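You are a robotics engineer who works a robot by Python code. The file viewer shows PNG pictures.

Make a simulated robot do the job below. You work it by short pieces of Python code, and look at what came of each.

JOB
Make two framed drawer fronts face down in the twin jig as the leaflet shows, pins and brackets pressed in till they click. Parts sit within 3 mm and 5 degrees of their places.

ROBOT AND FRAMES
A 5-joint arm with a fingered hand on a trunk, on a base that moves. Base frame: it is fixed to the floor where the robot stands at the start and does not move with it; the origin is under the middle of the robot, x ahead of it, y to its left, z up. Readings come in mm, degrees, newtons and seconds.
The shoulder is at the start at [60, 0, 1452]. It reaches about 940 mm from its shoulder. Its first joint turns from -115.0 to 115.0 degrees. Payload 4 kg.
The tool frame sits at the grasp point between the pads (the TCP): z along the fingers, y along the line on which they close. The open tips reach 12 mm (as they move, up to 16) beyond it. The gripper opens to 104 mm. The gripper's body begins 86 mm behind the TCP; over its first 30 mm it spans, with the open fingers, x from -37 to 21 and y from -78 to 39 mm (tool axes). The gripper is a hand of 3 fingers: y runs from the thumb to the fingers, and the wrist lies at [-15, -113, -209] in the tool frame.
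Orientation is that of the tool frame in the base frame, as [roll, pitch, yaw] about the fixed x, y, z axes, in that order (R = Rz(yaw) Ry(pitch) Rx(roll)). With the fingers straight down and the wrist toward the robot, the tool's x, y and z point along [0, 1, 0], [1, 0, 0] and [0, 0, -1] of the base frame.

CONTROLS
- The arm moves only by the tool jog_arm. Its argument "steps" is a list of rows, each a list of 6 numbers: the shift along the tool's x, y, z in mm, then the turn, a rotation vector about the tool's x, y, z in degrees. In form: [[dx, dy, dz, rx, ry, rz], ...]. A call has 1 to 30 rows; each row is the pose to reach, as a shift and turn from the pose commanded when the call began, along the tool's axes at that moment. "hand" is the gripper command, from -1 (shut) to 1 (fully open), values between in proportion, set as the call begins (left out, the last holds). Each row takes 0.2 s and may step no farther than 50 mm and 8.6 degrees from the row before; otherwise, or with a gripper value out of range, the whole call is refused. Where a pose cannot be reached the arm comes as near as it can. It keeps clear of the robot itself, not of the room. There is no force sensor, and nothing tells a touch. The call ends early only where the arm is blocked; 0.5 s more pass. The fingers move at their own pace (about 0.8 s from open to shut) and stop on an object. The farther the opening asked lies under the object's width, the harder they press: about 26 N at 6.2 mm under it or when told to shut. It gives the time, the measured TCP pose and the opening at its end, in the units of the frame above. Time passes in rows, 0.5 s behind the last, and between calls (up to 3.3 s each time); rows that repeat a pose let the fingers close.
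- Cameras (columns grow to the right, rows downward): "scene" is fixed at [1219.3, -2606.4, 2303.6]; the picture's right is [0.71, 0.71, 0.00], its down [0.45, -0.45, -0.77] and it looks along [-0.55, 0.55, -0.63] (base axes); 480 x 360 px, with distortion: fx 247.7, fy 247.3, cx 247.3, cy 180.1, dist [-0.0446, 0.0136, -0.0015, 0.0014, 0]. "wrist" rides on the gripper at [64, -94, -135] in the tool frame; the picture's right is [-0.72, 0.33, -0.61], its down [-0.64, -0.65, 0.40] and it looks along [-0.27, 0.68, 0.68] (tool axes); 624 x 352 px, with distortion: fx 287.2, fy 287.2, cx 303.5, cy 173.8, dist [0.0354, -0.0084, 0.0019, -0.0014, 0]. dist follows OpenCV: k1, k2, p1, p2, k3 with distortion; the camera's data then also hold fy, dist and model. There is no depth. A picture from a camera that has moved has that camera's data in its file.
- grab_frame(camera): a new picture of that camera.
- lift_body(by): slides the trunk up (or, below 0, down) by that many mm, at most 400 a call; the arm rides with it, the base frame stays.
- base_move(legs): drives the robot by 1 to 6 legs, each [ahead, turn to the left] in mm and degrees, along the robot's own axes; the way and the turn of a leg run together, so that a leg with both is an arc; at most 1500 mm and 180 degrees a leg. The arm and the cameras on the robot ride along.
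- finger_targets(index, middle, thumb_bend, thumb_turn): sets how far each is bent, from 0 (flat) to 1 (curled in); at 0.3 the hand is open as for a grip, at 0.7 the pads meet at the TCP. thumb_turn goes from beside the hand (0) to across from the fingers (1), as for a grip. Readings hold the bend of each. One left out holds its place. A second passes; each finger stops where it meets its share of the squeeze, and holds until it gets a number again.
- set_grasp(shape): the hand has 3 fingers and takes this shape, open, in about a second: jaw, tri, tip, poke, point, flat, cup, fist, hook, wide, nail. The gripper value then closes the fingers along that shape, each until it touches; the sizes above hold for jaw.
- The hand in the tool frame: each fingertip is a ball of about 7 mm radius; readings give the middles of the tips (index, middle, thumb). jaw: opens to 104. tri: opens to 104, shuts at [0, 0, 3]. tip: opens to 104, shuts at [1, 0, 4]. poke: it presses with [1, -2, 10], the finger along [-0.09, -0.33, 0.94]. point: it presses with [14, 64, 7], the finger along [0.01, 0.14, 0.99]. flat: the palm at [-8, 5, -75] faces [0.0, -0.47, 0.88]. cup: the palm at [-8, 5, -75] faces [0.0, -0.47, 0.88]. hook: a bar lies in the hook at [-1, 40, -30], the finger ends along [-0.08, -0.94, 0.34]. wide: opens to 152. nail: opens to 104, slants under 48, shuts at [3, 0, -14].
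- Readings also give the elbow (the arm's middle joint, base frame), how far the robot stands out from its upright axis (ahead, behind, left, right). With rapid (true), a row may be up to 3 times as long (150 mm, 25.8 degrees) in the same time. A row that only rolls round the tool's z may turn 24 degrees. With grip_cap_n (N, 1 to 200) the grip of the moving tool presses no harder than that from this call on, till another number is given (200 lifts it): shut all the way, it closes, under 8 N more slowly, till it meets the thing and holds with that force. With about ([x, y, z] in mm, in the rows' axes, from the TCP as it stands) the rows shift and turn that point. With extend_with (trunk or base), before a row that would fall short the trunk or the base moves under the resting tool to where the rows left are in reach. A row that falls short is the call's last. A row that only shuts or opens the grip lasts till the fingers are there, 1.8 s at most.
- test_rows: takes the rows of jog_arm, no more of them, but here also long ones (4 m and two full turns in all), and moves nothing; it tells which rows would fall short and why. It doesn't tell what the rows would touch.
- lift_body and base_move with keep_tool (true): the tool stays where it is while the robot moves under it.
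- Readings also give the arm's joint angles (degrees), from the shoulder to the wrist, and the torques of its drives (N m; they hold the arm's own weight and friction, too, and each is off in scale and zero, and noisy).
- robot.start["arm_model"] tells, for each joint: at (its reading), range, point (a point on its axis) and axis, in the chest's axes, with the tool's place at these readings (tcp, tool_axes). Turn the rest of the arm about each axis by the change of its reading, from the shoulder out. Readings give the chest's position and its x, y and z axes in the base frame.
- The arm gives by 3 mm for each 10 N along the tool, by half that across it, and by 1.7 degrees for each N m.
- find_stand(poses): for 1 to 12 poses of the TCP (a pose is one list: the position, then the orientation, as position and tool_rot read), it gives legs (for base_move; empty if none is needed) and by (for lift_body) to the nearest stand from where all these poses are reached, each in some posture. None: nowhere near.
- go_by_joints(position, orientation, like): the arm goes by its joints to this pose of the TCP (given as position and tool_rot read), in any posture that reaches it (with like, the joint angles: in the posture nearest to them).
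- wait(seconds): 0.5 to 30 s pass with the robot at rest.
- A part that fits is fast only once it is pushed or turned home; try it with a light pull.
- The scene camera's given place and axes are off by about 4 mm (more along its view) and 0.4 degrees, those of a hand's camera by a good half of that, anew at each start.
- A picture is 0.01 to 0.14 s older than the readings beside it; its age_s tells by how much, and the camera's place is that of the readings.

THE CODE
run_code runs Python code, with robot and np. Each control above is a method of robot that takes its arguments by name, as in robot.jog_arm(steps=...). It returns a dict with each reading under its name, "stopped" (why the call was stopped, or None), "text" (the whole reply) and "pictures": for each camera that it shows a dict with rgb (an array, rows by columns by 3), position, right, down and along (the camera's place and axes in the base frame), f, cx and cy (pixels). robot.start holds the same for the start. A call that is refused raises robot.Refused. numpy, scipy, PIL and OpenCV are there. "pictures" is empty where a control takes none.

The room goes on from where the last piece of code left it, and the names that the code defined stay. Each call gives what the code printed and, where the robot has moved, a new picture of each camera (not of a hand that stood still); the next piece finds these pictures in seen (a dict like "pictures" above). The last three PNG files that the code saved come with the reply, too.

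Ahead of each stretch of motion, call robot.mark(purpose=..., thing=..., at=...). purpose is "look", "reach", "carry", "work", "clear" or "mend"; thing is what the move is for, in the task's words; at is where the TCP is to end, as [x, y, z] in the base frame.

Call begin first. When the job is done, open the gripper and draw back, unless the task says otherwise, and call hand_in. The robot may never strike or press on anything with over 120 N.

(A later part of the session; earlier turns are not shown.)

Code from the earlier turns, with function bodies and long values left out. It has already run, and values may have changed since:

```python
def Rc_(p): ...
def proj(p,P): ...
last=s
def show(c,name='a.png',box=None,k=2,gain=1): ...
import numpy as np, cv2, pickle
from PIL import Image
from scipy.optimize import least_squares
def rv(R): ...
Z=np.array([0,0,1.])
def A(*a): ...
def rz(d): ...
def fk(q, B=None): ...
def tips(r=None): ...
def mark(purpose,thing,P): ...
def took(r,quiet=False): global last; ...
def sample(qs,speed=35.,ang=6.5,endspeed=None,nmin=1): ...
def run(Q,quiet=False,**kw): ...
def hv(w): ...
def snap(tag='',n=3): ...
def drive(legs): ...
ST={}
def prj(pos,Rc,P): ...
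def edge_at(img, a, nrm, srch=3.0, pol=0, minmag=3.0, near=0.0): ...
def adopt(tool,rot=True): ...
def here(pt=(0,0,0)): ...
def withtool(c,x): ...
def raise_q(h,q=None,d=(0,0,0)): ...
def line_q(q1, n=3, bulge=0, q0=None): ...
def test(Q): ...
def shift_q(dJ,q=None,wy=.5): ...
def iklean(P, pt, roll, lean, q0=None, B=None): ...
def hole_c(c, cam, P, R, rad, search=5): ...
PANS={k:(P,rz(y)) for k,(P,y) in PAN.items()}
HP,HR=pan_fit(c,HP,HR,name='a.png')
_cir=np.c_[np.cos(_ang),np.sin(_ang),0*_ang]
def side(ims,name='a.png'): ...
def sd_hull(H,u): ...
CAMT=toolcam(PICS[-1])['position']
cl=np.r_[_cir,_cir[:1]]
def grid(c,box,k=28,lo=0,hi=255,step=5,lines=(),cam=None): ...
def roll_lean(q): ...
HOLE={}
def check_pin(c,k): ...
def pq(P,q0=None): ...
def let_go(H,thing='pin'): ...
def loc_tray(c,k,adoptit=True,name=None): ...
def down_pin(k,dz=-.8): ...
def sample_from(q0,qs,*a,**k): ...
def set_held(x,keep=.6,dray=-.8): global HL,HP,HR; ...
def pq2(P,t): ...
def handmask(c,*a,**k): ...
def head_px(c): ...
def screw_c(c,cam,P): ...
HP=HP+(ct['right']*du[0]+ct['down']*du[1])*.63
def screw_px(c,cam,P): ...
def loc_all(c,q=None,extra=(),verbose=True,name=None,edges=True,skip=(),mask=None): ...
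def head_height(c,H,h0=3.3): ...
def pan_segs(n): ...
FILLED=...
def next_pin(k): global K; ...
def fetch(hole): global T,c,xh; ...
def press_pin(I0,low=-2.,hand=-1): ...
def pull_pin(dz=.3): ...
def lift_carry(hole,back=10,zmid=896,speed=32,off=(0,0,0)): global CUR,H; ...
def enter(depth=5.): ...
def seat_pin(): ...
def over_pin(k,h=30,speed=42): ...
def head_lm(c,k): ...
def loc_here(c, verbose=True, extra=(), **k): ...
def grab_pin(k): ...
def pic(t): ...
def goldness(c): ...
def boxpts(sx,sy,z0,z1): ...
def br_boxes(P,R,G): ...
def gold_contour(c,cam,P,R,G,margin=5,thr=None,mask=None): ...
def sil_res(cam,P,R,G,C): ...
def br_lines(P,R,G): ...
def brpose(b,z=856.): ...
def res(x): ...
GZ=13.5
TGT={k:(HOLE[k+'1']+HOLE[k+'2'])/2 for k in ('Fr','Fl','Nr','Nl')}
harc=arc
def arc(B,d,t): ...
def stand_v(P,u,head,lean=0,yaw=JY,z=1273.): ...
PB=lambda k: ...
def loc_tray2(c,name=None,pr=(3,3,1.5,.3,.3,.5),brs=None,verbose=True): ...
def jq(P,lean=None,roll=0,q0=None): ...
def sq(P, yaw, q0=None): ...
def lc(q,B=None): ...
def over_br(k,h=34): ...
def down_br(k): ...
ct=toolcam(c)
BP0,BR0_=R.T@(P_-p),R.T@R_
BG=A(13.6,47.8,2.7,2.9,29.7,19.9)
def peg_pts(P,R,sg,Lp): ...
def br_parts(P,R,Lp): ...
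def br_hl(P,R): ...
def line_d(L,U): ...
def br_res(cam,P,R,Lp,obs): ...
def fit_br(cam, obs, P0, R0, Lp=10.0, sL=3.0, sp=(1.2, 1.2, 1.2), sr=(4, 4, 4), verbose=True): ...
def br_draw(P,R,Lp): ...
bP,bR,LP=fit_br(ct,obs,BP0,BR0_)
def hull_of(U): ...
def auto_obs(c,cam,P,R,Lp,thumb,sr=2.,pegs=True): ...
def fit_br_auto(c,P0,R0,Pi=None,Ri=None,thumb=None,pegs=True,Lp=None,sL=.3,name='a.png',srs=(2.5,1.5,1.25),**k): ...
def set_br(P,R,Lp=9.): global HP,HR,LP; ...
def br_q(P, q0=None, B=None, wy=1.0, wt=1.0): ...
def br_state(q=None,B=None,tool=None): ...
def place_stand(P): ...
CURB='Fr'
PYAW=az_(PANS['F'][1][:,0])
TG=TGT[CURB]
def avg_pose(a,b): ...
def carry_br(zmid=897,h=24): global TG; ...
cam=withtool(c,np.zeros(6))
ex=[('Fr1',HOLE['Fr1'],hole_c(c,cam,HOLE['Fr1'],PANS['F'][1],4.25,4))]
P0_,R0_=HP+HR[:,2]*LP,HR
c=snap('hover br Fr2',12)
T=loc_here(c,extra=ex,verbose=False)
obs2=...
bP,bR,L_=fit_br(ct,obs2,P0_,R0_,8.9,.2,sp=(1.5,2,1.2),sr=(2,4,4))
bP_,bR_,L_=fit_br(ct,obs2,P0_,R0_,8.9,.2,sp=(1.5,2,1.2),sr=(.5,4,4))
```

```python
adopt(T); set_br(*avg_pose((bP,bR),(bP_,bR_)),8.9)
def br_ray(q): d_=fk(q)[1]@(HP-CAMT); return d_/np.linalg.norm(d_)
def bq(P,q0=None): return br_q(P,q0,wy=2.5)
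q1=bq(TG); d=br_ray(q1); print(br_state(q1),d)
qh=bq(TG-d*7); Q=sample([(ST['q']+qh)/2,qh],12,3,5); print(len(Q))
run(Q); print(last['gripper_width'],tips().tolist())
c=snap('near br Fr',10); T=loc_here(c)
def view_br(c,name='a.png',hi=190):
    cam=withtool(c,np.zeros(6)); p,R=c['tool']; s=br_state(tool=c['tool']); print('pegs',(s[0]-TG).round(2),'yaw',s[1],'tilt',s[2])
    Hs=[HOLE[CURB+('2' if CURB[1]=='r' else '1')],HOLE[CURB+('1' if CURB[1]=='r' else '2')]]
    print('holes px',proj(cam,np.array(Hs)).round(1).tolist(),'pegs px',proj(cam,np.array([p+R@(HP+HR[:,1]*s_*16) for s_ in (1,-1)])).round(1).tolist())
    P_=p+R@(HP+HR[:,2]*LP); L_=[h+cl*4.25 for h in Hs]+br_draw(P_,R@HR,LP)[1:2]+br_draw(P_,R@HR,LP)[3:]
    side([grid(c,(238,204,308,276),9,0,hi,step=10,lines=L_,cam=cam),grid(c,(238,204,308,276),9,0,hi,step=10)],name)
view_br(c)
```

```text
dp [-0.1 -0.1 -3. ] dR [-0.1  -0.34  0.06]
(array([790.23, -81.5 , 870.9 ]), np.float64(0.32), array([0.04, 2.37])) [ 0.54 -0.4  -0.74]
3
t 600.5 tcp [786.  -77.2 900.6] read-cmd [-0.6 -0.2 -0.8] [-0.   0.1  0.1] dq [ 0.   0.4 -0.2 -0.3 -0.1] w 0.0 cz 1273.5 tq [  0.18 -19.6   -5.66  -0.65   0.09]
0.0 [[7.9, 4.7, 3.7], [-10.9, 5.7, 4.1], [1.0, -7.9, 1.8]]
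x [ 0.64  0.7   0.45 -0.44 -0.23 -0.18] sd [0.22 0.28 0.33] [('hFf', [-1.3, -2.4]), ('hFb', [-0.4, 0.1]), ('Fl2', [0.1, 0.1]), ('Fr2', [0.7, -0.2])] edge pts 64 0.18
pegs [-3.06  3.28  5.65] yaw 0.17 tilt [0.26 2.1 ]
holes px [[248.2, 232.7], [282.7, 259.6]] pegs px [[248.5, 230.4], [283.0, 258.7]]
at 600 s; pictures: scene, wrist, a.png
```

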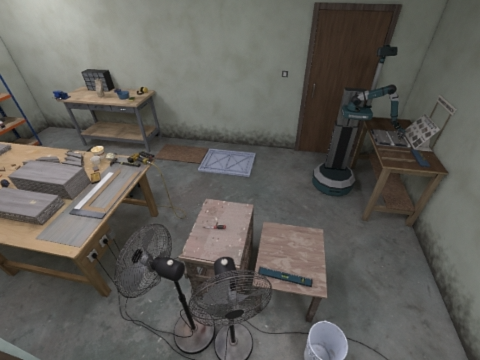

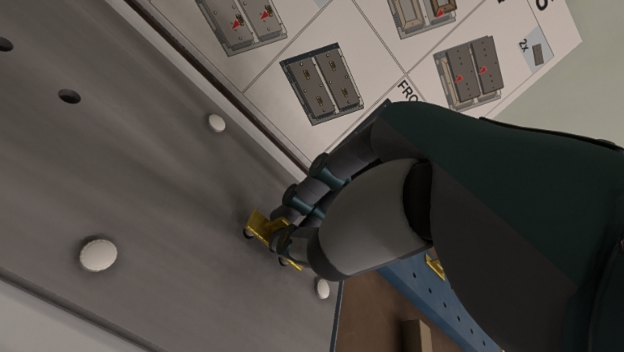

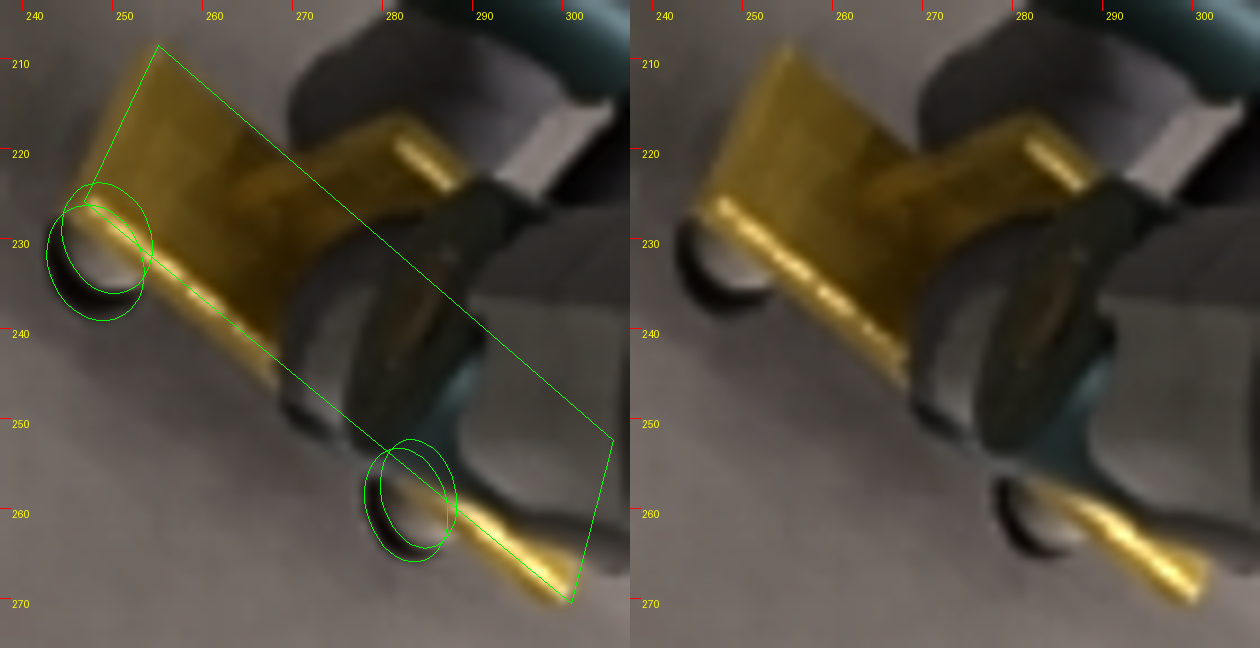

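```python
def head_lm(c,k):
    cam=withtool(c,np.zeros(6)); P=HOLE[k]+Z*2.7; a=proj(cam,P)[0]; dist=np.linalg.norm(P-cam['position']); img=c['rgb'].astype(np.float32)
    pos,Rc=cam['position'],Rc_(cam); x=np.zeros(3)
    for sr in (4,2,1.5):
        C_=prj(pos,Rc,P+A(x[0],x[1],0)+_cir*6.6); cen=C_.mean(0); O=[]
        for i,u in enumerate(C_):
            t=C_[(i+1)%len(C_)]-C_[i-1]; n=A(t[1],-t[0])/np.linalg.norm(t); n=n if n@(u-cen)>0 else -n
            if not(6<u[0]<618 and 6<u[1]<346): continue
            e=edge_at(img,u,n,sr,-1,3,near=.05)
            if e: O.append(u+n*e[0])
        if len(O)<len(C_)*.7: return (k+'h',P,None)
        x=least_squares(lambda x:np.r_[sd_hull(prj(pos,Rc,P+A(x[0],x[1],0)+_cir*(6.6+x[2])),np.array(O))/.3,x[2]/.3],x,loss='soft_l1').x
    return (k+'h',P,proj(cam,P+A(x[0],x[1],0))[0])
FILLED|={'Fr1','Fr2'}
T=loc_here(c,extra=[('Fr2',HOLE['Fr2'],A(248.0,232.2)),('Fr1',HOLE['Fr1'],A(282.4,259.2))]); view_br(c,'b.png')
adopt(T)
def enter_br(depth=4.):
    d=br_ray(ST['q']); far=np.linalg.norm(br_state()[0]-TG)>9
    run(([bq(TG-d*6)] if far else [])+[bq(TG-d*2.2),bq(TG+d*.3-Z*.2),bq(TG-Z*2),bq(TG-Z*depth)]); print(last['gripper_width'],tips().tolist())
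    return snap('mouth br '+CURB,8)
c=enter_br(); T=loc_here(c); view_br(c)
```

```text
x [ 0.67  0.31  0.43 -0.2  -0.02 -0.08] sd [0.12 0.13 0.2 ] [('Fr2', [-0.1, 0.1]), ('Fr1', [0.2, 0.1]), ('hFf', [-0.1, -0.7]), ('hFb', [0.0, 0.4]), ('Fl2', [-0.1, 0.1])] edge pts 65 0.12
pegs [-3.12  3.01  5.62] yaw 0.27 tilt [0.06 2.35]
holes px [[247.9, 232.3], [282.6, 259.3]] pegs px [[248.5, 230.4], [283.0, 258.7]]
dp [ 0.5  0.2 -2.5] dR [-0.29 -0.36 -0.01]
t 601.6 tcp [788.9 -80.4 890.4] read-cmd [-1.6 -0.7 -1.8] [ 0.2  0.2 -0. ] dq [ 0.1  0.4 -0.2 -0.5 -0.1] w 0.0 cz 1273.5 tq [  0.11 -18.68  -5.07  -0.47   0.08]
0.0 [[7.9, 4.7, 3.7], [-10.9, 5.7, 4.1], [1.0, -7.9, 1.8]]
x [-0.46 -0.24 -0.63  0.07 -0.12 -0.09] sd [0.14 0.11 0.28] [('hFf', [0.0, -0.5]), ('hFb', [0.0, 0.6]), ('Fl2', [-0.0, 0.0])] edge pts 63 0.13
pegs [-0.41 -0.21 -4.63] yaw 0.2 tilt [0.16 2.19]
holes px [[252.4, 227.5], [288.3, 256.0]] pegs px [[248.5, 230.4], [283.0, 258.7]]
at 602 s; pictures: scene, wrist, b.png, a.png
```

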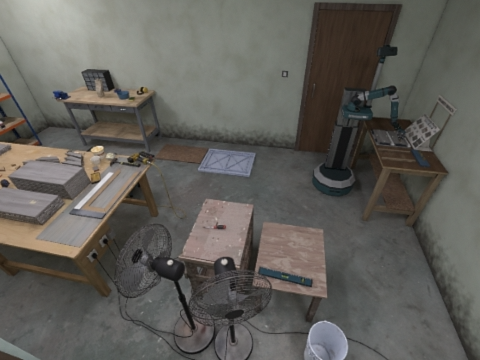

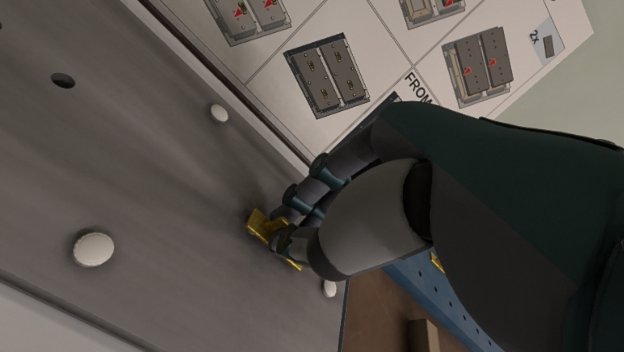

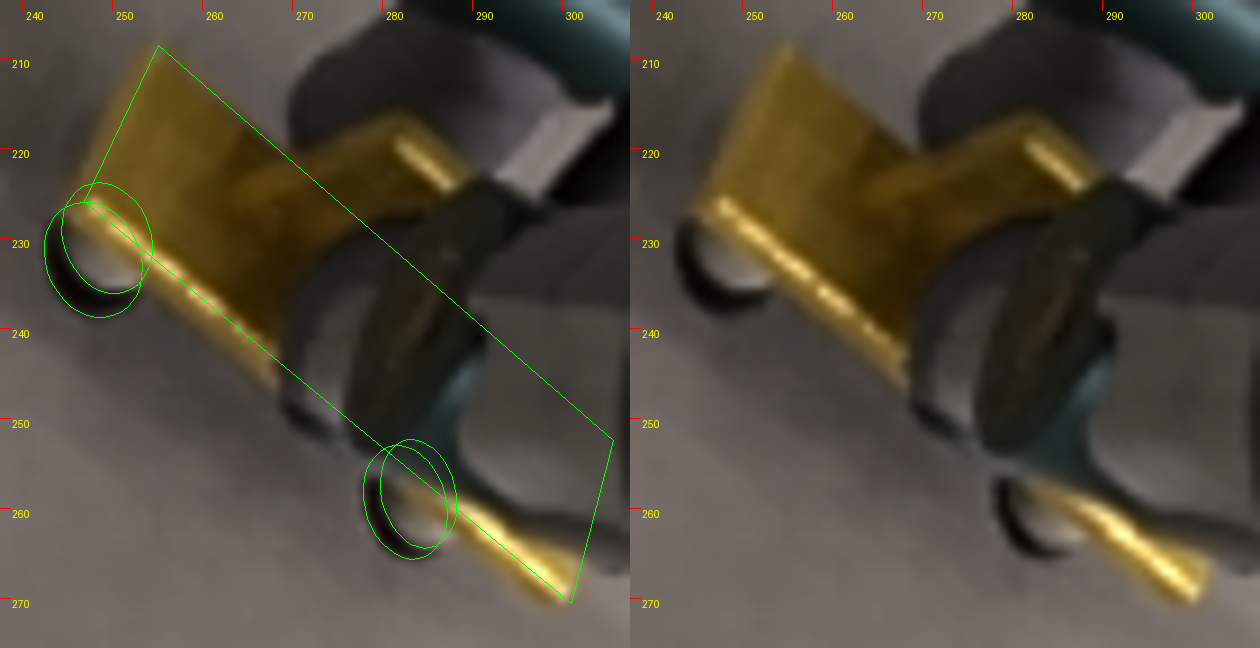

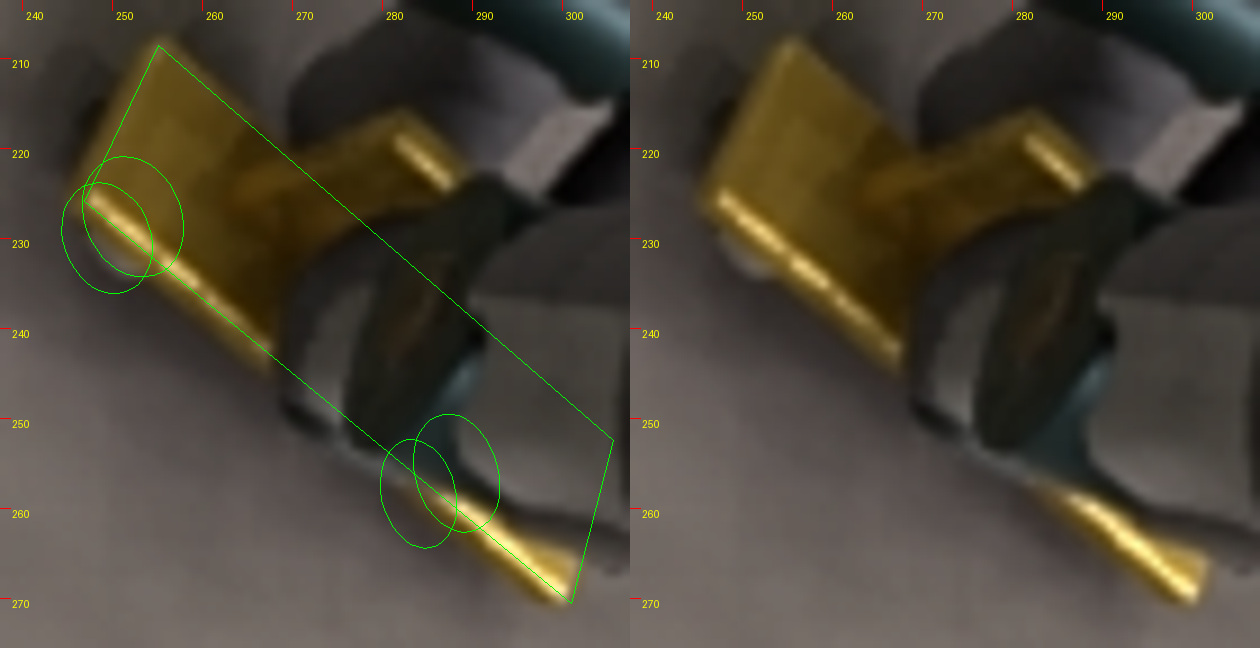

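```python
import inspect
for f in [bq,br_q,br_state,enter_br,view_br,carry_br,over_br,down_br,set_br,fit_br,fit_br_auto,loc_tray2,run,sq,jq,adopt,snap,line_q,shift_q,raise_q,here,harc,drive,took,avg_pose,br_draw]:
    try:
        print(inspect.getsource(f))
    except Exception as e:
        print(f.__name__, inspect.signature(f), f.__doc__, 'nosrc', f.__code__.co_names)
print(ST)
print(HP,HR,LP)
```

```text
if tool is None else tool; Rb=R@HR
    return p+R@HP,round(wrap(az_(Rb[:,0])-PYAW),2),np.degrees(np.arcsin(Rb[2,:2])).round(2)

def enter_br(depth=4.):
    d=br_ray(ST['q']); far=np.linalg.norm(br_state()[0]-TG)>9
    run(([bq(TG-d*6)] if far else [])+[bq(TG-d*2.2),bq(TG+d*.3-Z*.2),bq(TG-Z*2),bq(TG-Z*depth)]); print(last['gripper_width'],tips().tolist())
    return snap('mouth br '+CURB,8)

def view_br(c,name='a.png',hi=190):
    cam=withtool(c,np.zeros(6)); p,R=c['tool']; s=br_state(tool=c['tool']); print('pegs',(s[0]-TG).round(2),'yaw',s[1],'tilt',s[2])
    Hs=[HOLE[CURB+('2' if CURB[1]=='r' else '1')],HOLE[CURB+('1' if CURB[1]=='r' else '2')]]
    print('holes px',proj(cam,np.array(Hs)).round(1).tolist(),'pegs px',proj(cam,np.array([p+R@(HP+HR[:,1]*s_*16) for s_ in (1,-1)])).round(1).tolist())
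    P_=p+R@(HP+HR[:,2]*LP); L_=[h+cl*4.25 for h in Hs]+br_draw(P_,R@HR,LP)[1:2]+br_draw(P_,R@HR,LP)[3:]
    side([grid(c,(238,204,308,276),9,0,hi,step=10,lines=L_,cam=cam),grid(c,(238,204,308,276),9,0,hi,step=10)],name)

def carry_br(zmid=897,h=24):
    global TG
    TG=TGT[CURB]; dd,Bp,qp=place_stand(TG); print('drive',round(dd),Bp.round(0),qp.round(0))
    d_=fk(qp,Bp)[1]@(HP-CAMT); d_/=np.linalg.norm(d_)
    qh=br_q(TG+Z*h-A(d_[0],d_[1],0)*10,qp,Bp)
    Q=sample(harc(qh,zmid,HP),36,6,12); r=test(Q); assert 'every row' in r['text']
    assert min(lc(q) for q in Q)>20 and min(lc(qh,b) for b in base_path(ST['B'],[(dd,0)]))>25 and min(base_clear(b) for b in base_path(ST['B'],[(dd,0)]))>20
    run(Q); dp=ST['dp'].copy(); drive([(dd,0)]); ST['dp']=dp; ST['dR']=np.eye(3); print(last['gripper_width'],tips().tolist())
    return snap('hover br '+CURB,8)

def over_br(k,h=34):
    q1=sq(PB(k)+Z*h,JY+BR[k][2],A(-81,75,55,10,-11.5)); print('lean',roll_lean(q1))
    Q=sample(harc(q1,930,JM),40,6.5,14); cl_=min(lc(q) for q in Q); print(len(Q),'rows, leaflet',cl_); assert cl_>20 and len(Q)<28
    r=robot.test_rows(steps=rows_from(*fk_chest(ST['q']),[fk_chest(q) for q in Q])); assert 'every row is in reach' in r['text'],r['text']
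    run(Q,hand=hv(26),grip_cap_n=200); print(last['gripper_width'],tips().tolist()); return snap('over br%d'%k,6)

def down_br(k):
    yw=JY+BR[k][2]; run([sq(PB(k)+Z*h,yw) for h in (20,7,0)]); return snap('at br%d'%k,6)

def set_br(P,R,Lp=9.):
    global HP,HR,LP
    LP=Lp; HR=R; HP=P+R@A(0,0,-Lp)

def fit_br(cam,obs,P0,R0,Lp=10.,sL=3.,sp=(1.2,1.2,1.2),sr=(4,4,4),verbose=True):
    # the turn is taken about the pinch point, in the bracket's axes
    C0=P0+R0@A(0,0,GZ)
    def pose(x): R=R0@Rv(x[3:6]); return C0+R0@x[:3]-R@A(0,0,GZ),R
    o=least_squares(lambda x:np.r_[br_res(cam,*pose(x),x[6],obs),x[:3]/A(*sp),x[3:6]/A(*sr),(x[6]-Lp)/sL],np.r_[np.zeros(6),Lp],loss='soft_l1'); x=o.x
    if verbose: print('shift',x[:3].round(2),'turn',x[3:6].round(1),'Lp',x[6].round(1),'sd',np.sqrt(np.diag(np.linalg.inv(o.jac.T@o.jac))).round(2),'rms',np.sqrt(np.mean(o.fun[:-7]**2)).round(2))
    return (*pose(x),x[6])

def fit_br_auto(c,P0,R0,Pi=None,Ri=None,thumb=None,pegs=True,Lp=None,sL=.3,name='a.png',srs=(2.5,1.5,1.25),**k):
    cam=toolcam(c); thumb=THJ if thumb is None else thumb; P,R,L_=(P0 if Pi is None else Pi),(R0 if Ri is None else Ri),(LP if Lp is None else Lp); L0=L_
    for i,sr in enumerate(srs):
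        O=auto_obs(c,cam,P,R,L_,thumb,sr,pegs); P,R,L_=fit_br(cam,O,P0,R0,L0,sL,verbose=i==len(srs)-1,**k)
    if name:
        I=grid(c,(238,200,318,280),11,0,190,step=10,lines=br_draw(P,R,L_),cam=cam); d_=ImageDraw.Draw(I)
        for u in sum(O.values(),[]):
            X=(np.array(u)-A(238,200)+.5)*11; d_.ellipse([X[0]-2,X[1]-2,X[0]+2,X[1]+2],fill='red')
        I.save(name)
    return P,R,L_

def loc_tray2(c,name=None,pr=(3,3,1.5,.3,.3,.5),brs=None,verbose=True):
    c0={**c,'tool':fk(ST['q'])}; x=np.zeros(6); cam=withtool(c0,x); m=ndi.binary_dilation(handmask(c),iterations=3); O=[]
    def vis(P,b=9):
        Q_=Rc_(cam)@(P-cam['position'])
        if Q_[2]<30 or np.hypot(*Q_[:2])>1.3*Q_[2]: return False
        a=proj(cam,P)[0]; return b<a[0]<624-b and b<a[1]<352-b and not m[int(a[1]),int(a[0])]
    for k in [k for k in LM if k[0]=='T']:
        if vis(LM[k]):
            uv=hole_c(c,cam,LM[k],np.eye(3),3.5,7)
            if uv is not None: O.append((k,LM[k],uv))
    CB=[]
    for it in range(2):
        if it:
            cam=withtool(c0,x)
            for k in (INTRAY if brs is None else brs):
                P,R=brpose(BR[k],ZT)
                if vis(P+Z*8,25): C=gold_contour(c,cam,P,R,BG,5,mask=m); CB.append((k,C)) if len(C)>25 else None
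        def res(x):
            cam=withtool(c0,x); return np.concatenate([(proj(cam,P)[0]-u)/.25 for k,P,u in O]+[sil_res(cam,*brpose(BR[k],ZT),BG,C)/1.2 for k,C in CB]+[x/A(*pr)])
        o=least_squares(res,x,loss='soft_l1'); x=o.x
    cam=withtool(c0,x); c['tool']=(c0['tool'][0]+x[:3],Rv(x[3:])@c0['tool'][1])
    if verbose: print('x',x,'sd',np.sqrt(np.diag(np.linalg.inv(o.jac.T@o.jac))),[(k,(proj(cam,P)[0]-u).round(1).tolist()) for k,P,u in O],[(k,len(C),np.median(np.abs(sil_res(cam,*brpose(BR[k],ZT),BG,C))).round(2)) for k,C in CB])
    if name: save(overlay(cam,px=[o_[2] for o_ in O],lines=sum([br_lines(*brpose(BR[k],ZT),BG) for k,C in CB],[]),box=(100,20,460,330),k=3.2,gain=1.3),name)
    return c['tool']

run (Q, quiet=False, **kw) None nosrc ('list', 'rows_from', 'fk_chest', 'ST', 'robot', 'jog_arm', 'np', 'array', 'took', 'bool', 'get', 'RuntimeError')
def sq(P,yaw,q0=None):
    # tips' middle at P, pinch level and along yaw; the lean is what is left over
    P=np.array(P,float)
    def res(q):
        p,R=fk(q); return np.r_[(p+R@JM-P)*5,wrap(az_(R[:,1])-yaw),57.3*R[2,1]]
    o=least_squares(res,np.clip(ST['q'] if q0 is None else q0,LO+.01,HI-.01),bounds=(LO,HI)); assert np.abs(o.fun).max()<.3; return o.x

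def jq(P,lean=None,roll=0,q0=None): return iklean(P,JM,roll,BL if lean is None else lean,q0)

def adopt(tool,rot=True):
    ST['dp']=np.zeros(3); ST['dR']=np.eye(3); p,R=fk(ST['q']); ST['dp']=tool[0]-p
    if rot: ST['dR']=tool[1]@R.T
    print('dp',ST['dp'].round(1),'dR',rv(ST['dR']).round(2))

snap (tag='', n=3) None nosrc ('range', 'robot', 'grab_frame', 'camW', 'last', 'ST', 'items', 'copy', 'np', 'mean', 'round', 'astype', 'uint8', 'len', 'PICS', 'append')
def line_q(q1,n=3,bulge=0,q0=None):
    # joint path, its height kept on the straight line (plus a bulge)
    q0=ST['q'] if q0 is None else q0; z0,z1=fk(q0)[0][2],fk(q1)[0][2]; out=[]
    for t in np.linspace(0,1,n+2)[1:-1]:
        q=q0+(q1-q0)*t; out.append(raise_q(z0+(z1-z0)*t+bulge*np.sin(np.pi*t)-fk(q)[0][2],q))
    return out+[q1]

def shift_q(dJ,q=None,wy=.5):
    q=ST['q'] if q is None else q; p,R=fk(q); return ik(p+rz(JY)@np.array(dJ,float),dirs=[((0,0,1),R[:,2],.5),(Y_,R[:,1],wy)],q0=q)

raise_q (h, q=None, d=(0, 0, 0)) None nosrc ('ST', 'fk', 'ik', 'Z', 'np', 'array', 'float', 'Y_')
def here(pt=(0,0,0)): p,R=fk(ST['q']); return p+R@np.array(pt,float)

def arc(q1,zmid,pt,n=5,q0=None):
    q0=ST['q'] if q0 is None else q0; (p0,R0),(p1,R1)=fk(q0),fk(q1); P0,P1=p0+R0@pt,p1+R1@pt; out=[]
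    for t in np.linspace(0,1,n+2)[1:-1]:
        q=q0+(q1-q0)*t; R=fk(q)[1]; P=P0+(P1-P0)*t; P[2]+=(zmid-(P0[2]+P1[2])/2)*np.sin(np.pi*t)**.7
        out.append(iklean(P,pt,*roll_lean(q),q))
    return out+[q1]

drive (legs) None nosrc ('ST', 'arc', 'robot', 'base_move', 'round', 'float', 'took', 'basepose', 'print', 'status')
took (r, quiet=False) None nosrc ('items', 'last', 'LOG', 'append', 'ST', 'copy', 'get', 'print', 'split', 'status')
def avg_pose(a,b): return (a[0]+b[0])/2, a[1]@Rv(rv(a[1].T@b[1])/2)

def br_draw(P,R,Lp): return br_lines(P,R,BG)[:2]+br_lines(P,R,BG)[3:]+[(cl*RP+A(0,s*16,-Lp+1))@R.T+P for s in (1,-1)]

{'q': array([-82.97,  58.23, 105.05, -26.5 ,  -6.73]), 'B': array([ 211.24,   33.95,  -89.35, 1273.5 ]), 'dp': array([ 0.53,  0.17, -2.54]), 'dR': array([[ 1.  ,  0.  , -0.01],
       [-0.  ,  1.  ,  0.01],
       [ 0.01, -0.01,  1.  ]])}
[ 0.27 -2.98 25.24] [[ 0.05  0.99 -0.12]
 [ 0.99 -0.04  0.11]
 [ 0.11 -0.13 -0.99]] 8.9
at 602 s; pictures: none, as the robot has not moved
```

```python
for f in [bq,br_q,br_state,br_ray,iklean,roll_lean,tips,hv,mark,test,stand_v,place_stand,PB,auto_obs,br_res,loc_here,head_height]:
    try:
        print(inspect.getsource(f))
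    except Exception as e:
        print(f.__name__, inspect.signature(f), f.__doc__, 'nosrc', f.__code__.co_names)
print(BG)
print(br_state(), TG, roll_lean(ST['q']), last['gripper_width'], tips())
c=snap('pre press Fr',8); show(c) if False else None
view_br(c)
Image.fromarray(c['rgb']).resize((1248,704),Image.LANCZOS).save('b.png')
```

```text
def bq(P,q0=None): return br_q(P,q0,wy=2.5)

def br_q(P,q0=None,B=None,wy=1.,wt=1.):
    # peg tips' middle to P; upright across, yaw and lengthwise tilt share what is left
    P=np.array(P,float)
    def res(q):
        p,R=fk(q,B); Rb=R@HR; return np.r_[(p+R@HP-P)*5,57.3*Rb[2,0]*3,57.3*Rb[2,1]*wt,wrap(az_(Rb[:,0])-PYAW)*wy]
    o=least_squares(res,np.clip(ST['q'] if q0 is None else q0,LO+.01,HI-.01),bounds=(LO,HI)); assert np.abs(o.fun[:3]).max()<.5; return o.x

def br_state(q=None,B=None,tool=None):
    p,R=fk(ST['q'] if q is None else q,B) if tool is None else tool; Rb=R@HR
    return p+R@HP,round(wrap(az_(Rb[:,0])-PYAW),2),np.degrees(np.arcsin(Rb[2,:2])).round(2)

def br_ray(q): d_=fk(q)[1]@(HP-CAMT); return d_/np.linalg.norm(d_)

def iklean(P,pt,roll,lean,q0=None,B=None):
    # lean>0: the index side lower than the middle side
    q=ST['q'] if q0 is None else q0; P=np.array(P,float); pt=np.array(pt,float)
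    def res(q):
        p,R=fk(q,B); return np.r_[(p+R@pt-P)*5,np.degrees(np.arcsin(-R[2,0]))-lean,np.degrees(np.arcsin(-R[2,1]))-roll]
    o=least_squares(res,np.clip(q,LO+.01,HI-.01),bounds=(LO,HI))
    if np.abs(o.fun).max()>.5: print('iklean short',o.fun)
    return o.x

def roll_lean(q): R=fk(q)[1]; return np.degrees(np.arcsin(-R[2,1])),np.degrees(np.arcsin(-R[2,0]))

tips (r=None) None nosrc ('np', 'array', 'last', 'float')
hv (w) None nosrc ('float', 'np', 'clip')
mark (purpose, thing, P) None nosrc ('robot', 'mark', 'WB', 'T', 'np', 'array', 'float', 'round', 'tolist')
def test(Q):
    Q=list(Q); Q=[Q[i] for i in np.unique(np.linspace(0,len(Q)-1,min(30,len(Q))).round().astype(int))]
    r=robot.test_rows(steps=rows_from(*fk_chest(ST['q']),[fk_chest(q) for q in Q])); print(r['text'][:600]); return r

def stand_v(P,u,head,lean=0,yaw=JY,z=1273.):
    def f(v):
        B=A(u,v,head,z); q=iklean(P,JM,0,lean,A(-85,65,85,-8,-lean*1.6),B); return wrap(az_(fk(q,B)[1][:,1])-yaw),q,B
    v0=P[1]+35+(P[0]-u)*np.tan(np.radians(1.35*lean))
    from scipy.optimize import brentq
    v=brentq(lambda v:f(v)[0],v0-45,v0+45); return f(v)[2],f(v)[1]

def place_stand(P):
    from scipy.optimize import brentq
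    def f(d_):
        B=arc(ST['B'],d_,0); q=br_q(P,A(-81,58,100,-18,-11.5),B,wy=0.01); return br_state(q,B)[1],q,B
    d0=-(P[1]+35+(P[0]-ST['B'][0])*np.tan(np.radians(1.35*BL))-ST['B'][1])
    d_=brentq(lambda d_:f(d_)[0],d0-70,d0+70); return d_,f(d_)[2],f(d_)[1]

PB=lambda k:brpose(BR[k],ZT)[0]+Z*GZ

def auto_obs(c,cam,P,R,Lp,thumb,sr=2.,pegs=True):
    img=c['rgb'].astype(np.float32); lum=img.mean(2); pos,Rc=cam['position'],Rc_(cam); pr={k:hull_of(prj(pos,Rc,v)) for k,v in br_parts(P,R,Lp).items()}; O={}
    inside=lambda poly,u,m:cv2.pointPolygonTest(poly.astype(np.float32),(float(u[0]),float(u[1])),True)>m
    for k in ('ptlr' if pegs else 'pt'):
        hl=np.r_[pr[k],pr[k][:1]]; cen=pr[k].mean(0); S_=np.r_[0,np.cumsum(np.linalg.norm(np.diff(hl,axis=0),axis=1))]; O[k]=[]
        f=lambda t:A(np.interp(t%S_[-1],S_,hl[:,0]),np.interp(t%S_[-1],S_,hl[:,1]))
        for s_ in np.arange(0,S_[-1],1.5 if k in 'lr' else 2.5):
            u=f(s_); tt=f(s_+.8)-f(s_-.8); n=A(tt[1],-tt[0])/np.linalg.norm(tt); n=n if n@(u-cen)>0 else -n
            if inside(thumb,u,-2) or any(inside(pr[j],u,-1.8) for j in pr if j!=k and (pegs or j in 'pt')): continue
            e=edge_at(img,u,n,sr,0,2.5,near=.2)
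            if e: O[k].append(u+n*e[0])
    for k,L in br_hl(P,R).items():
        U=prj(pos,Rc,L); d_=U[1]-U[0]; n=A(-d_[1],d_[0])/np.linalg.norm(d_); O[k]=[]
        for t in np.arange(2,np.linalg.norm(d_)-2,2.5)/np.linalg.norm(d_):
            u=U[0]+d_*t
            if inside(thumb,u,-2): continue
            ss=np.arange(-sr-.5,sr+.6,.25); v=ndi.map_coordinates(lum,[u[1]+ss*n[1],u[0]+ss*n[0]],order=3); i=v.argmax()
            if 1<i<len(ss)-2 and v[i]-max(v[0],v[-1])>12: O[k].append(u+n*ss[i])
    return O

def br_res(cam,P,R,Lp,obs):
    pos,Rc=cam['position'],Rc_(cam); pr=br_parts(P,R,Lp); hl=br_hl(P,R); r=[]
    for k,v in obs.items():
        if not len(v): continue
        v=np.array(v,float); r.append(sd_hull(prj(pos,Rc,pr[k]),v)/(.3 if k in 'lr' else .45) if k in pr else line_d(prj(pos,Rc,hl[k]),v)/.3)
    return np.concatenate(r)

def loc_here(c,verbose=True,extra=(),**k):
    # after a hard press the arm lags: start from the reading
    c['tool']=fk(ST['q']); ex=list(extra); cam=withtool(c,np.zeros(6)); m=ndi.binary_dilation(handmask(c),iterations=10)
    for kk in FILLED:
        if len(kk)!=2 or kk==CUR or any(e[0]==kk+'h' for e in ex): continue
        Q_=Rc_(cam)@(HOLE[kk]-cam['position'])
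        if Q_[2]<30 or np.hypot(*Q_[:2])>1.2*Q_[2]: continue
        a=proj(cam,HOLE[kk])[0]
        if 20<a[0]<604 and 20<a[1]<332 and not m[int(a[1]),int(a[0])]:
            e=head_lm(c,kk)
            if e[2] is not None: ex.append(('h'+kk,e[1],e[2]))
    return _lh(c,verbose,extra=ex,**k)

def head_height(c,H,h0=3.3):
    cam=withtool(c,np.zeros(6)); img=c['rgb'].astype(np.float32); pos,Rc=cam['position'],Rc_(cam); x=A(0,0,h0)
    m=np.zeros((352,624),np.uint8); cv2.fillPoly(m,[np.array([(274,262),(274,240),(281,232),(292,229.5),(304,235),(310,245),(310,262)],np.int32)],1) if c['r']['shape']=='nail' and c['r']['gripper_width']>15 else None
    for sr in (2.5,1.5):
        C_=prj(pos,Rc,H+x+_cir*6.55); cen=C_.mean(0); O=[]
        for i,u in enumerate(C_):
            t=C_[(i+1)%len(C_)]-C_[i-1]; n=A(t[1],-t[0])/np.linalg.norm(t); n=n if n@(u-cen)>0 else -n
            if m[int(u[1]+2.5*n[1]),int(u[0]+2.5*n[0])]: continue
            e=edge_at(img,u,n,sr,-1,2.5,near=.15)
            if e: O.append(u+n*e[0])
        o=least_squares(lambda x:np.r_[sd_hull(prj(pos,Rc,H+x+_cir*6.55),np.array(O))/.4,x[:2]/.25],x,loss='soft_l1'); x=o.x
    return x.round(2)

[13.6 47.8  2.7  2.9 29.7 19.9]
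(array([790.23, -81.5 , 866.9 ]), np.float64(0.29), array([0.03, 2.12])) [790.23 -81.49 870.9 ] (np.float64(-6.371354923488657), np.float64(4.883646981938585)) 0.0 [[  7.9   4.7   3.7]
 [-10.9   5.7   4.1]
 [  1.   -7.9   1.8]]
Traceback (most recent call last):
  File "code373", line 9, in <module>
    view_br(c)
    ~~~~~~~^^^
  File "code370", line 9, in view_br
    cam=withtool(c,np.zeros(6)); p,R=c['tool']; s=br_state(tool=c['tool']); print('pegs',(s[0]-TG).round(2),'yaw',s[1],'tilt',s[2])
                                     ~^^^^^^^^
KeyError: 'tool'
at 602 s; pictures: none, as the robot has not moved
```

```python
T=loc_here(c); print(br_state(tool=T)); view_br(c)
Image.fromarray(c['rgb']).resize((1248,704),Image.LANCZOS).save('b.png')
print(last.keys())
```

```text
x [-0.46 -0.24 -0.63  0.07 -0.12 -0.09] sd [0.14 0.11 0.28] [('hFf', [0.0, -0.5]), ('hFb', [0.0, 0.6]), ('Fl2', [-0.0, 0.0])] edge pts 63 0.13
(array([789.82, -81.7 , 866.27]), np.float64(0.2), array([0.16, 2.19]))
pegs [-0.41 -0.21 -4.63] yaw 0.2 tilt [0.16 2.19]
holes px [[252.4, 227.5], [288.3, 256.0]] pegs px [[248.5, 230.4], [283.0, 258.7]]
dict_keys(['stopped', 'text', 'clock', 'position', 'tool_rot', 'gripper_width', 'shape', 'bend', 'fingertips', 'joint angles', 'joint torques', 'elbow', "joints allow a turn about the tool's z of", 'trunk travel left (down, up)', 'robot x, y, heading', 'stands out', 'chest position', 'chest axes'])
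at 602 s; pictures: a.png, b.png
```

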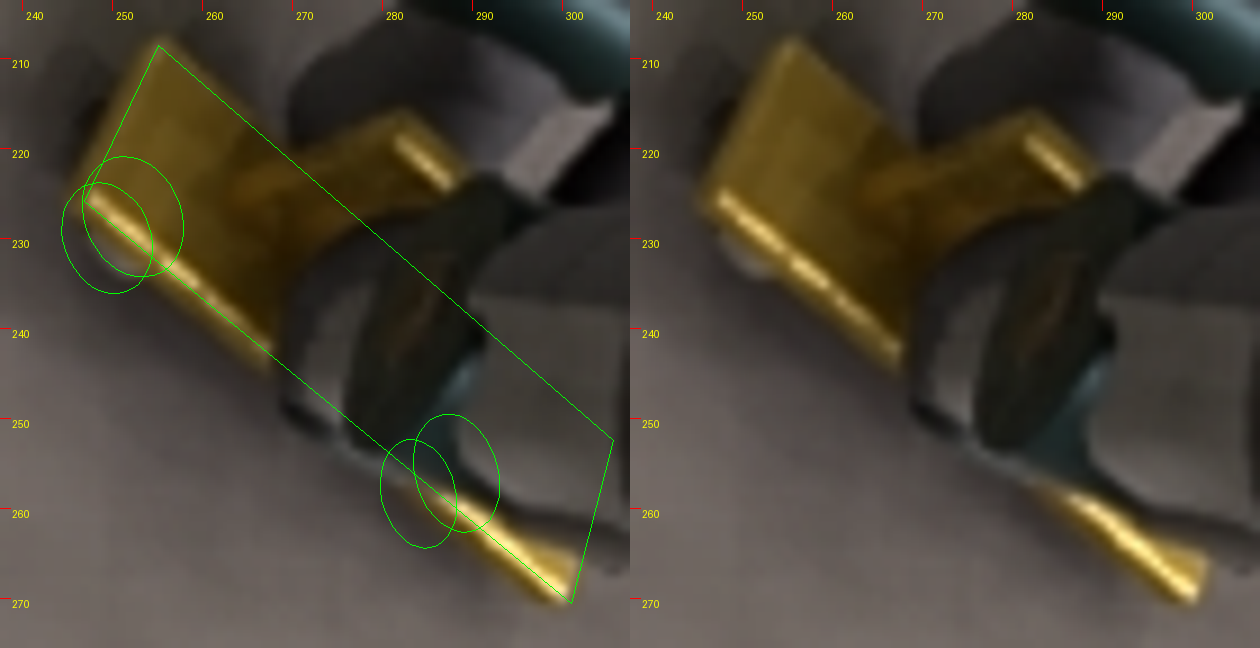

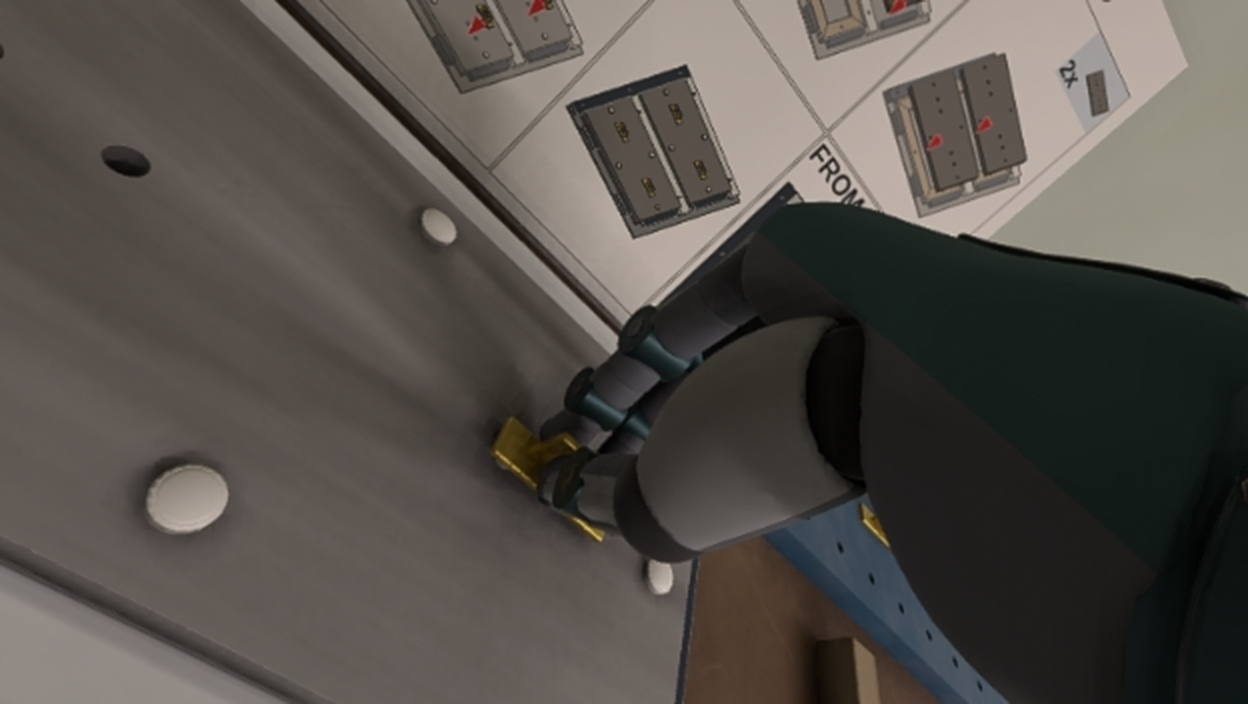

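```python
def lag():
    pm,Rm=fk(np.array(last['joint angles'],float)); p,R=fk(ST['q']); return (pm-p).round(2),rv(Rm@R.T).round(2)
print('lag before',lag(),last['joint torques'])
mark('work','bracket',fk(bq(TG-Z*8.9))[0])
run([bq(TG-Z*d_) for d_ in (4.6,7,10,13,16,19)],hand=-1,grip_cap_n=200)
print('lag',lag(),last['joint torques'],last['gripper_width'],tips().tolist())
c=snap('press br Fr',6)
def loc_lag(c,**k):
    # locate with the measured joints as the start
    q=ST['q'].copy(); ST['q']=np.array(c['r']['joint angles'],float)
    try: return loc_here(c,**k)
    finally: ST['q']=q
T=loc_lag(c); view_br(c)
```

```text
lag before (array([ 45.15,  -1.58, 504.6 ]), array([ 6.38, 26.1 , -6.05])) [0.11, -18.68, -0.98, -5.07, 0.0, -0.47, 0.08]
t 603.2 tcp [790.3 -78.4 885.7] read-cmd [-0.1  1.2  8.5] [ 0.1 -0.3  0.1] dq [-0.  -0.7  0.4 -0.3 -0.1] w 0.0 cz 1271.1 tq [ 1.97 -7.55  0.85  2.19 -0.26]
lag (array([ 51.2 ,  -1.16, 505.79]), array([ 6.39, 26.61, -5.97])) [1.97, -7.55, -0.85, 0.85, 0.0, 2.19, -0.26] 0.0 [[5.8, 4.1, 3.9], [-12.5, 5.0, 3.6], [0.1, -6.9, 2.2]]
x [-1.91 -0.04 -0.3  -0.13  0.69 -0.18] sd [3.09 1.84 1.52] [('Nr2', [-2.5, 0.0]), ('bMR', [1.4, -5.3]), ('bML', [4.5, 0.7])] edge pts 2 0.8
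pegs [ 37.65   2.14 489.4 ] yaw -4.63 tilt [-27.37   7.1 ]
holes px [[168.8, 239.6], [183.2, 246.5]] pegs px [[248.5, 230.4], [283.0, 258.7]]
at 603 s; pictures: scene, wrist, a.png
```

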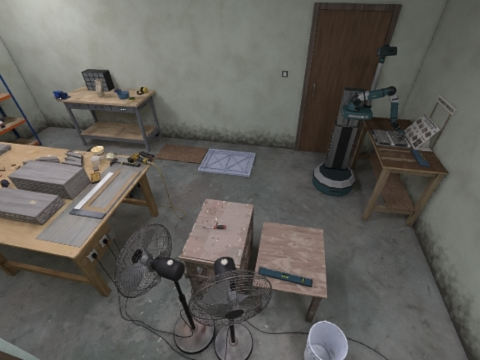

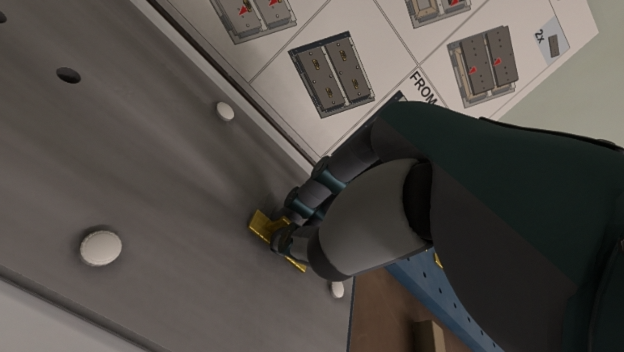

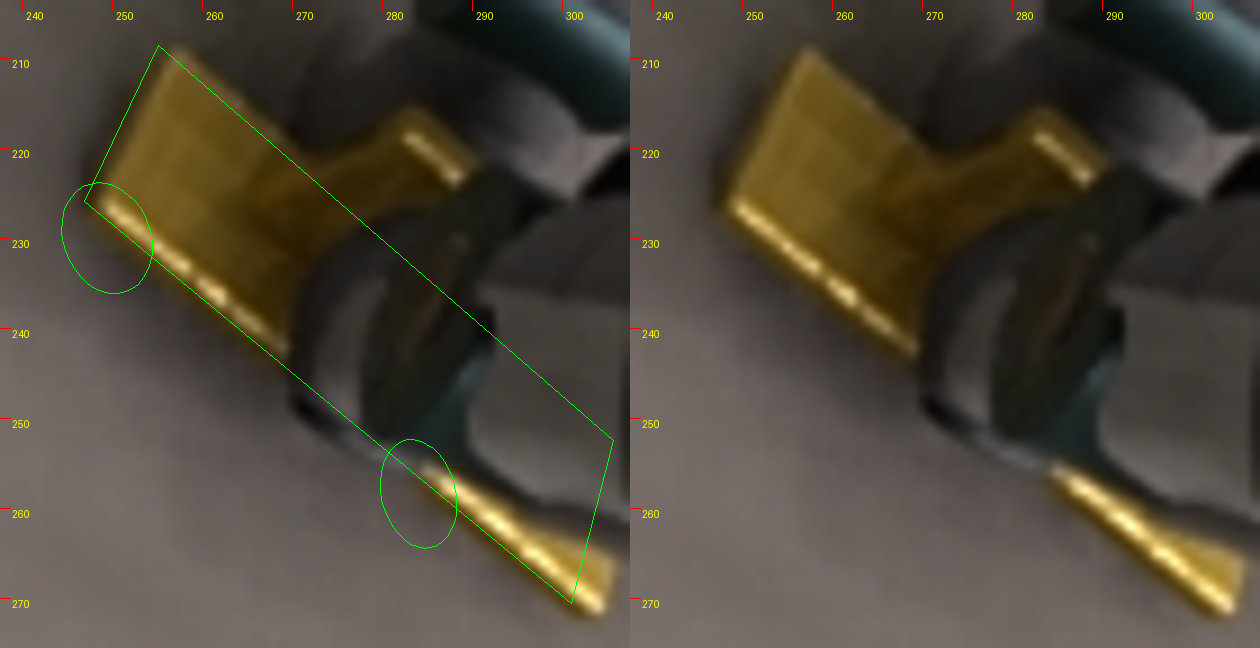

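```python
IDX=[0,1,3,5,6]
def qread(r=None): return np.array((last if r is None else r)['joint angles'],float)[IDX]
print(qread(),ST['q'])
def lag():
    pm,Rm=fk(qread()); p,R=fk(ST['q']); return (pm-p).round(2),rv(Rm@R.T).round(2)
print(lag())
def loc_lag(c,**k):
    q=ST['q'].copy(); ST['q']=qread(c['r'])
    try: return loc_here(c,**k)
    finally: ST['q']=q
T=loc_lag(c); print(br_state(tool=T))
P0=HP+HR[:,2]*LP
P,R,L_=fit_br_auto(c,P0,HR,pegs=False,srs=(3.,2.,1.5,1.25),sp=(2,2,2))
p,Rt=T; print('plate bottom vs target',p+Rt@P-TG,'axes',(Rt@R).round(3))
```

```text
[-83.   59.9 104.1 -27.8  -6.8] [-82.97  60.57 103.71 -27.49  -6.73]
(array([2.05, 0.  , 5.67]), array([-0.11, -0.58,  0.08]))
x [-1.76  1.3   2.79  0.08 -0.05 -0.02] sd [0.14 0.1  0.25] [('hFf', [0.1, -0.6]), ('hFb', [0.1, 0.6]), ('Fl2', [-0.0, 0.0])] edge pts 64 0.09
(array([790.81, -80.21, 860.36]), np.float64(0.34), array([0.66, 2.06]))
shift [-0.62  1.31  2.59] turn [ 1.7 -1.1  3.9] Lp 8.9 sd [0.63 0.43 0.79 0.89 0.55 0.63 0.3 ] rms 1.12
plate bottom vs target [0.02 2.57 1.  ] axes [[ 0.99 -0.09 -0.03]
 [ 0.09  0.99 -0.07]
 [ 0.03  0.06  1.  ]]
at 603 s; pictures: a.png
```

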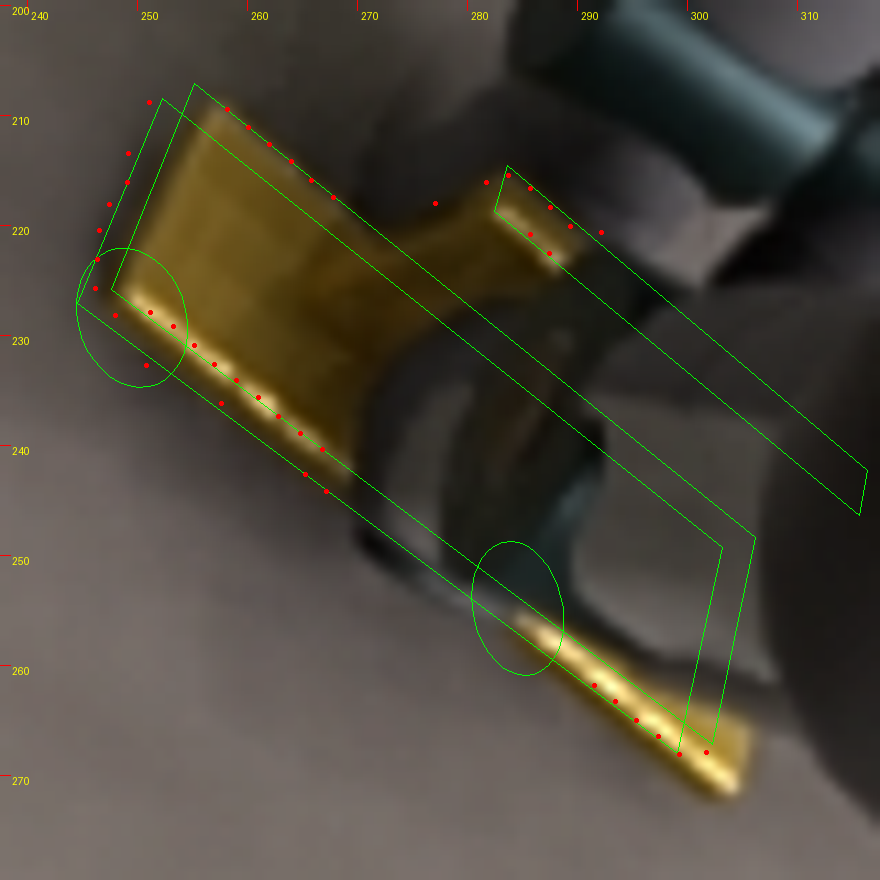

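```python
def view_home(c,key,name='a.png',hs=(0,),k=9,half=(40,40)):
    cam=withtool(c,np.zeros(6)); Tg=TGT[key]; u=proj(cam,Tg+Z*6)[0].round().astype(int); box=(u[0]-half[0],u[1]-half[1],u[0]+half[0],u[1]+half[1]); ims=[]
    for h in hs:
        L=br_lines(Tg+Z*h,rz(PYAW),BG); ims.append(grid(c,box,k,0,190,step=10,lines=L[:2]+L[3:],cam=cam))
    side(ims,name)
view_home(c,'Fr',hs=(0,2),k=8)
```

```text
at 603 s; pictures: a.png
```

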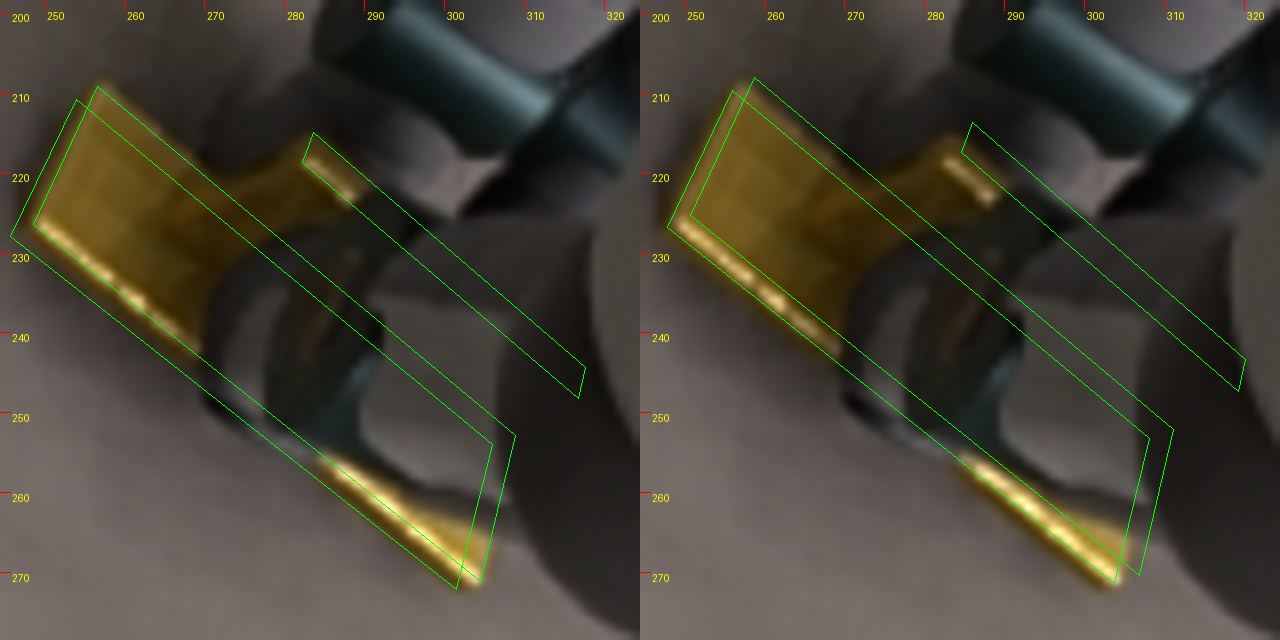

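```python
run([bq(TG-Z*d_) for d_ in (14,10,6.5)])
print('lag',lag(),last['gripper_width'],tips().tolist())
c=snap('pull br Fr',6); T=loc_lag(c); print(br_state(tool=T)); view_home(c,'Fr',hs=(0,2),k=8)
```

```text
t 604.2 tcp [788.4 -80.3 886.5] read-cmd [-2.  -0.7 -3.2] [0.2 0.2 0.1] dq [-0.1  0.6 -0.2 -0.6 -0.1] w 0.0 cz 1272.0 tq [  1.86 -19.64  -4.45  -0.15  -0.1 ]
lag (array([ 0.57,  1.19, -3.27]), array([-0.08, -0.28,  0.18])) 0.0 [[5.8, 4.1, 3.9], [-12.5, 5.0, 3.6], [0.1, -6.9, 2.2]]
x [-0.57  0.31  0.55  0.11  0.1  -0.13] sd [0.14 0.1  0.25] [('hFf', [0.1, -0.5]), ('hFb', [0.0, 0.6]), ('Fl2', [-0.0, 0.0])] edge pts 64 0.08
(array([790.32, -79.99, 861.68]), np.float64(0.34), array([0.22, 2.14]))
at 604 s; pictures: scene, wrist, a.png
```

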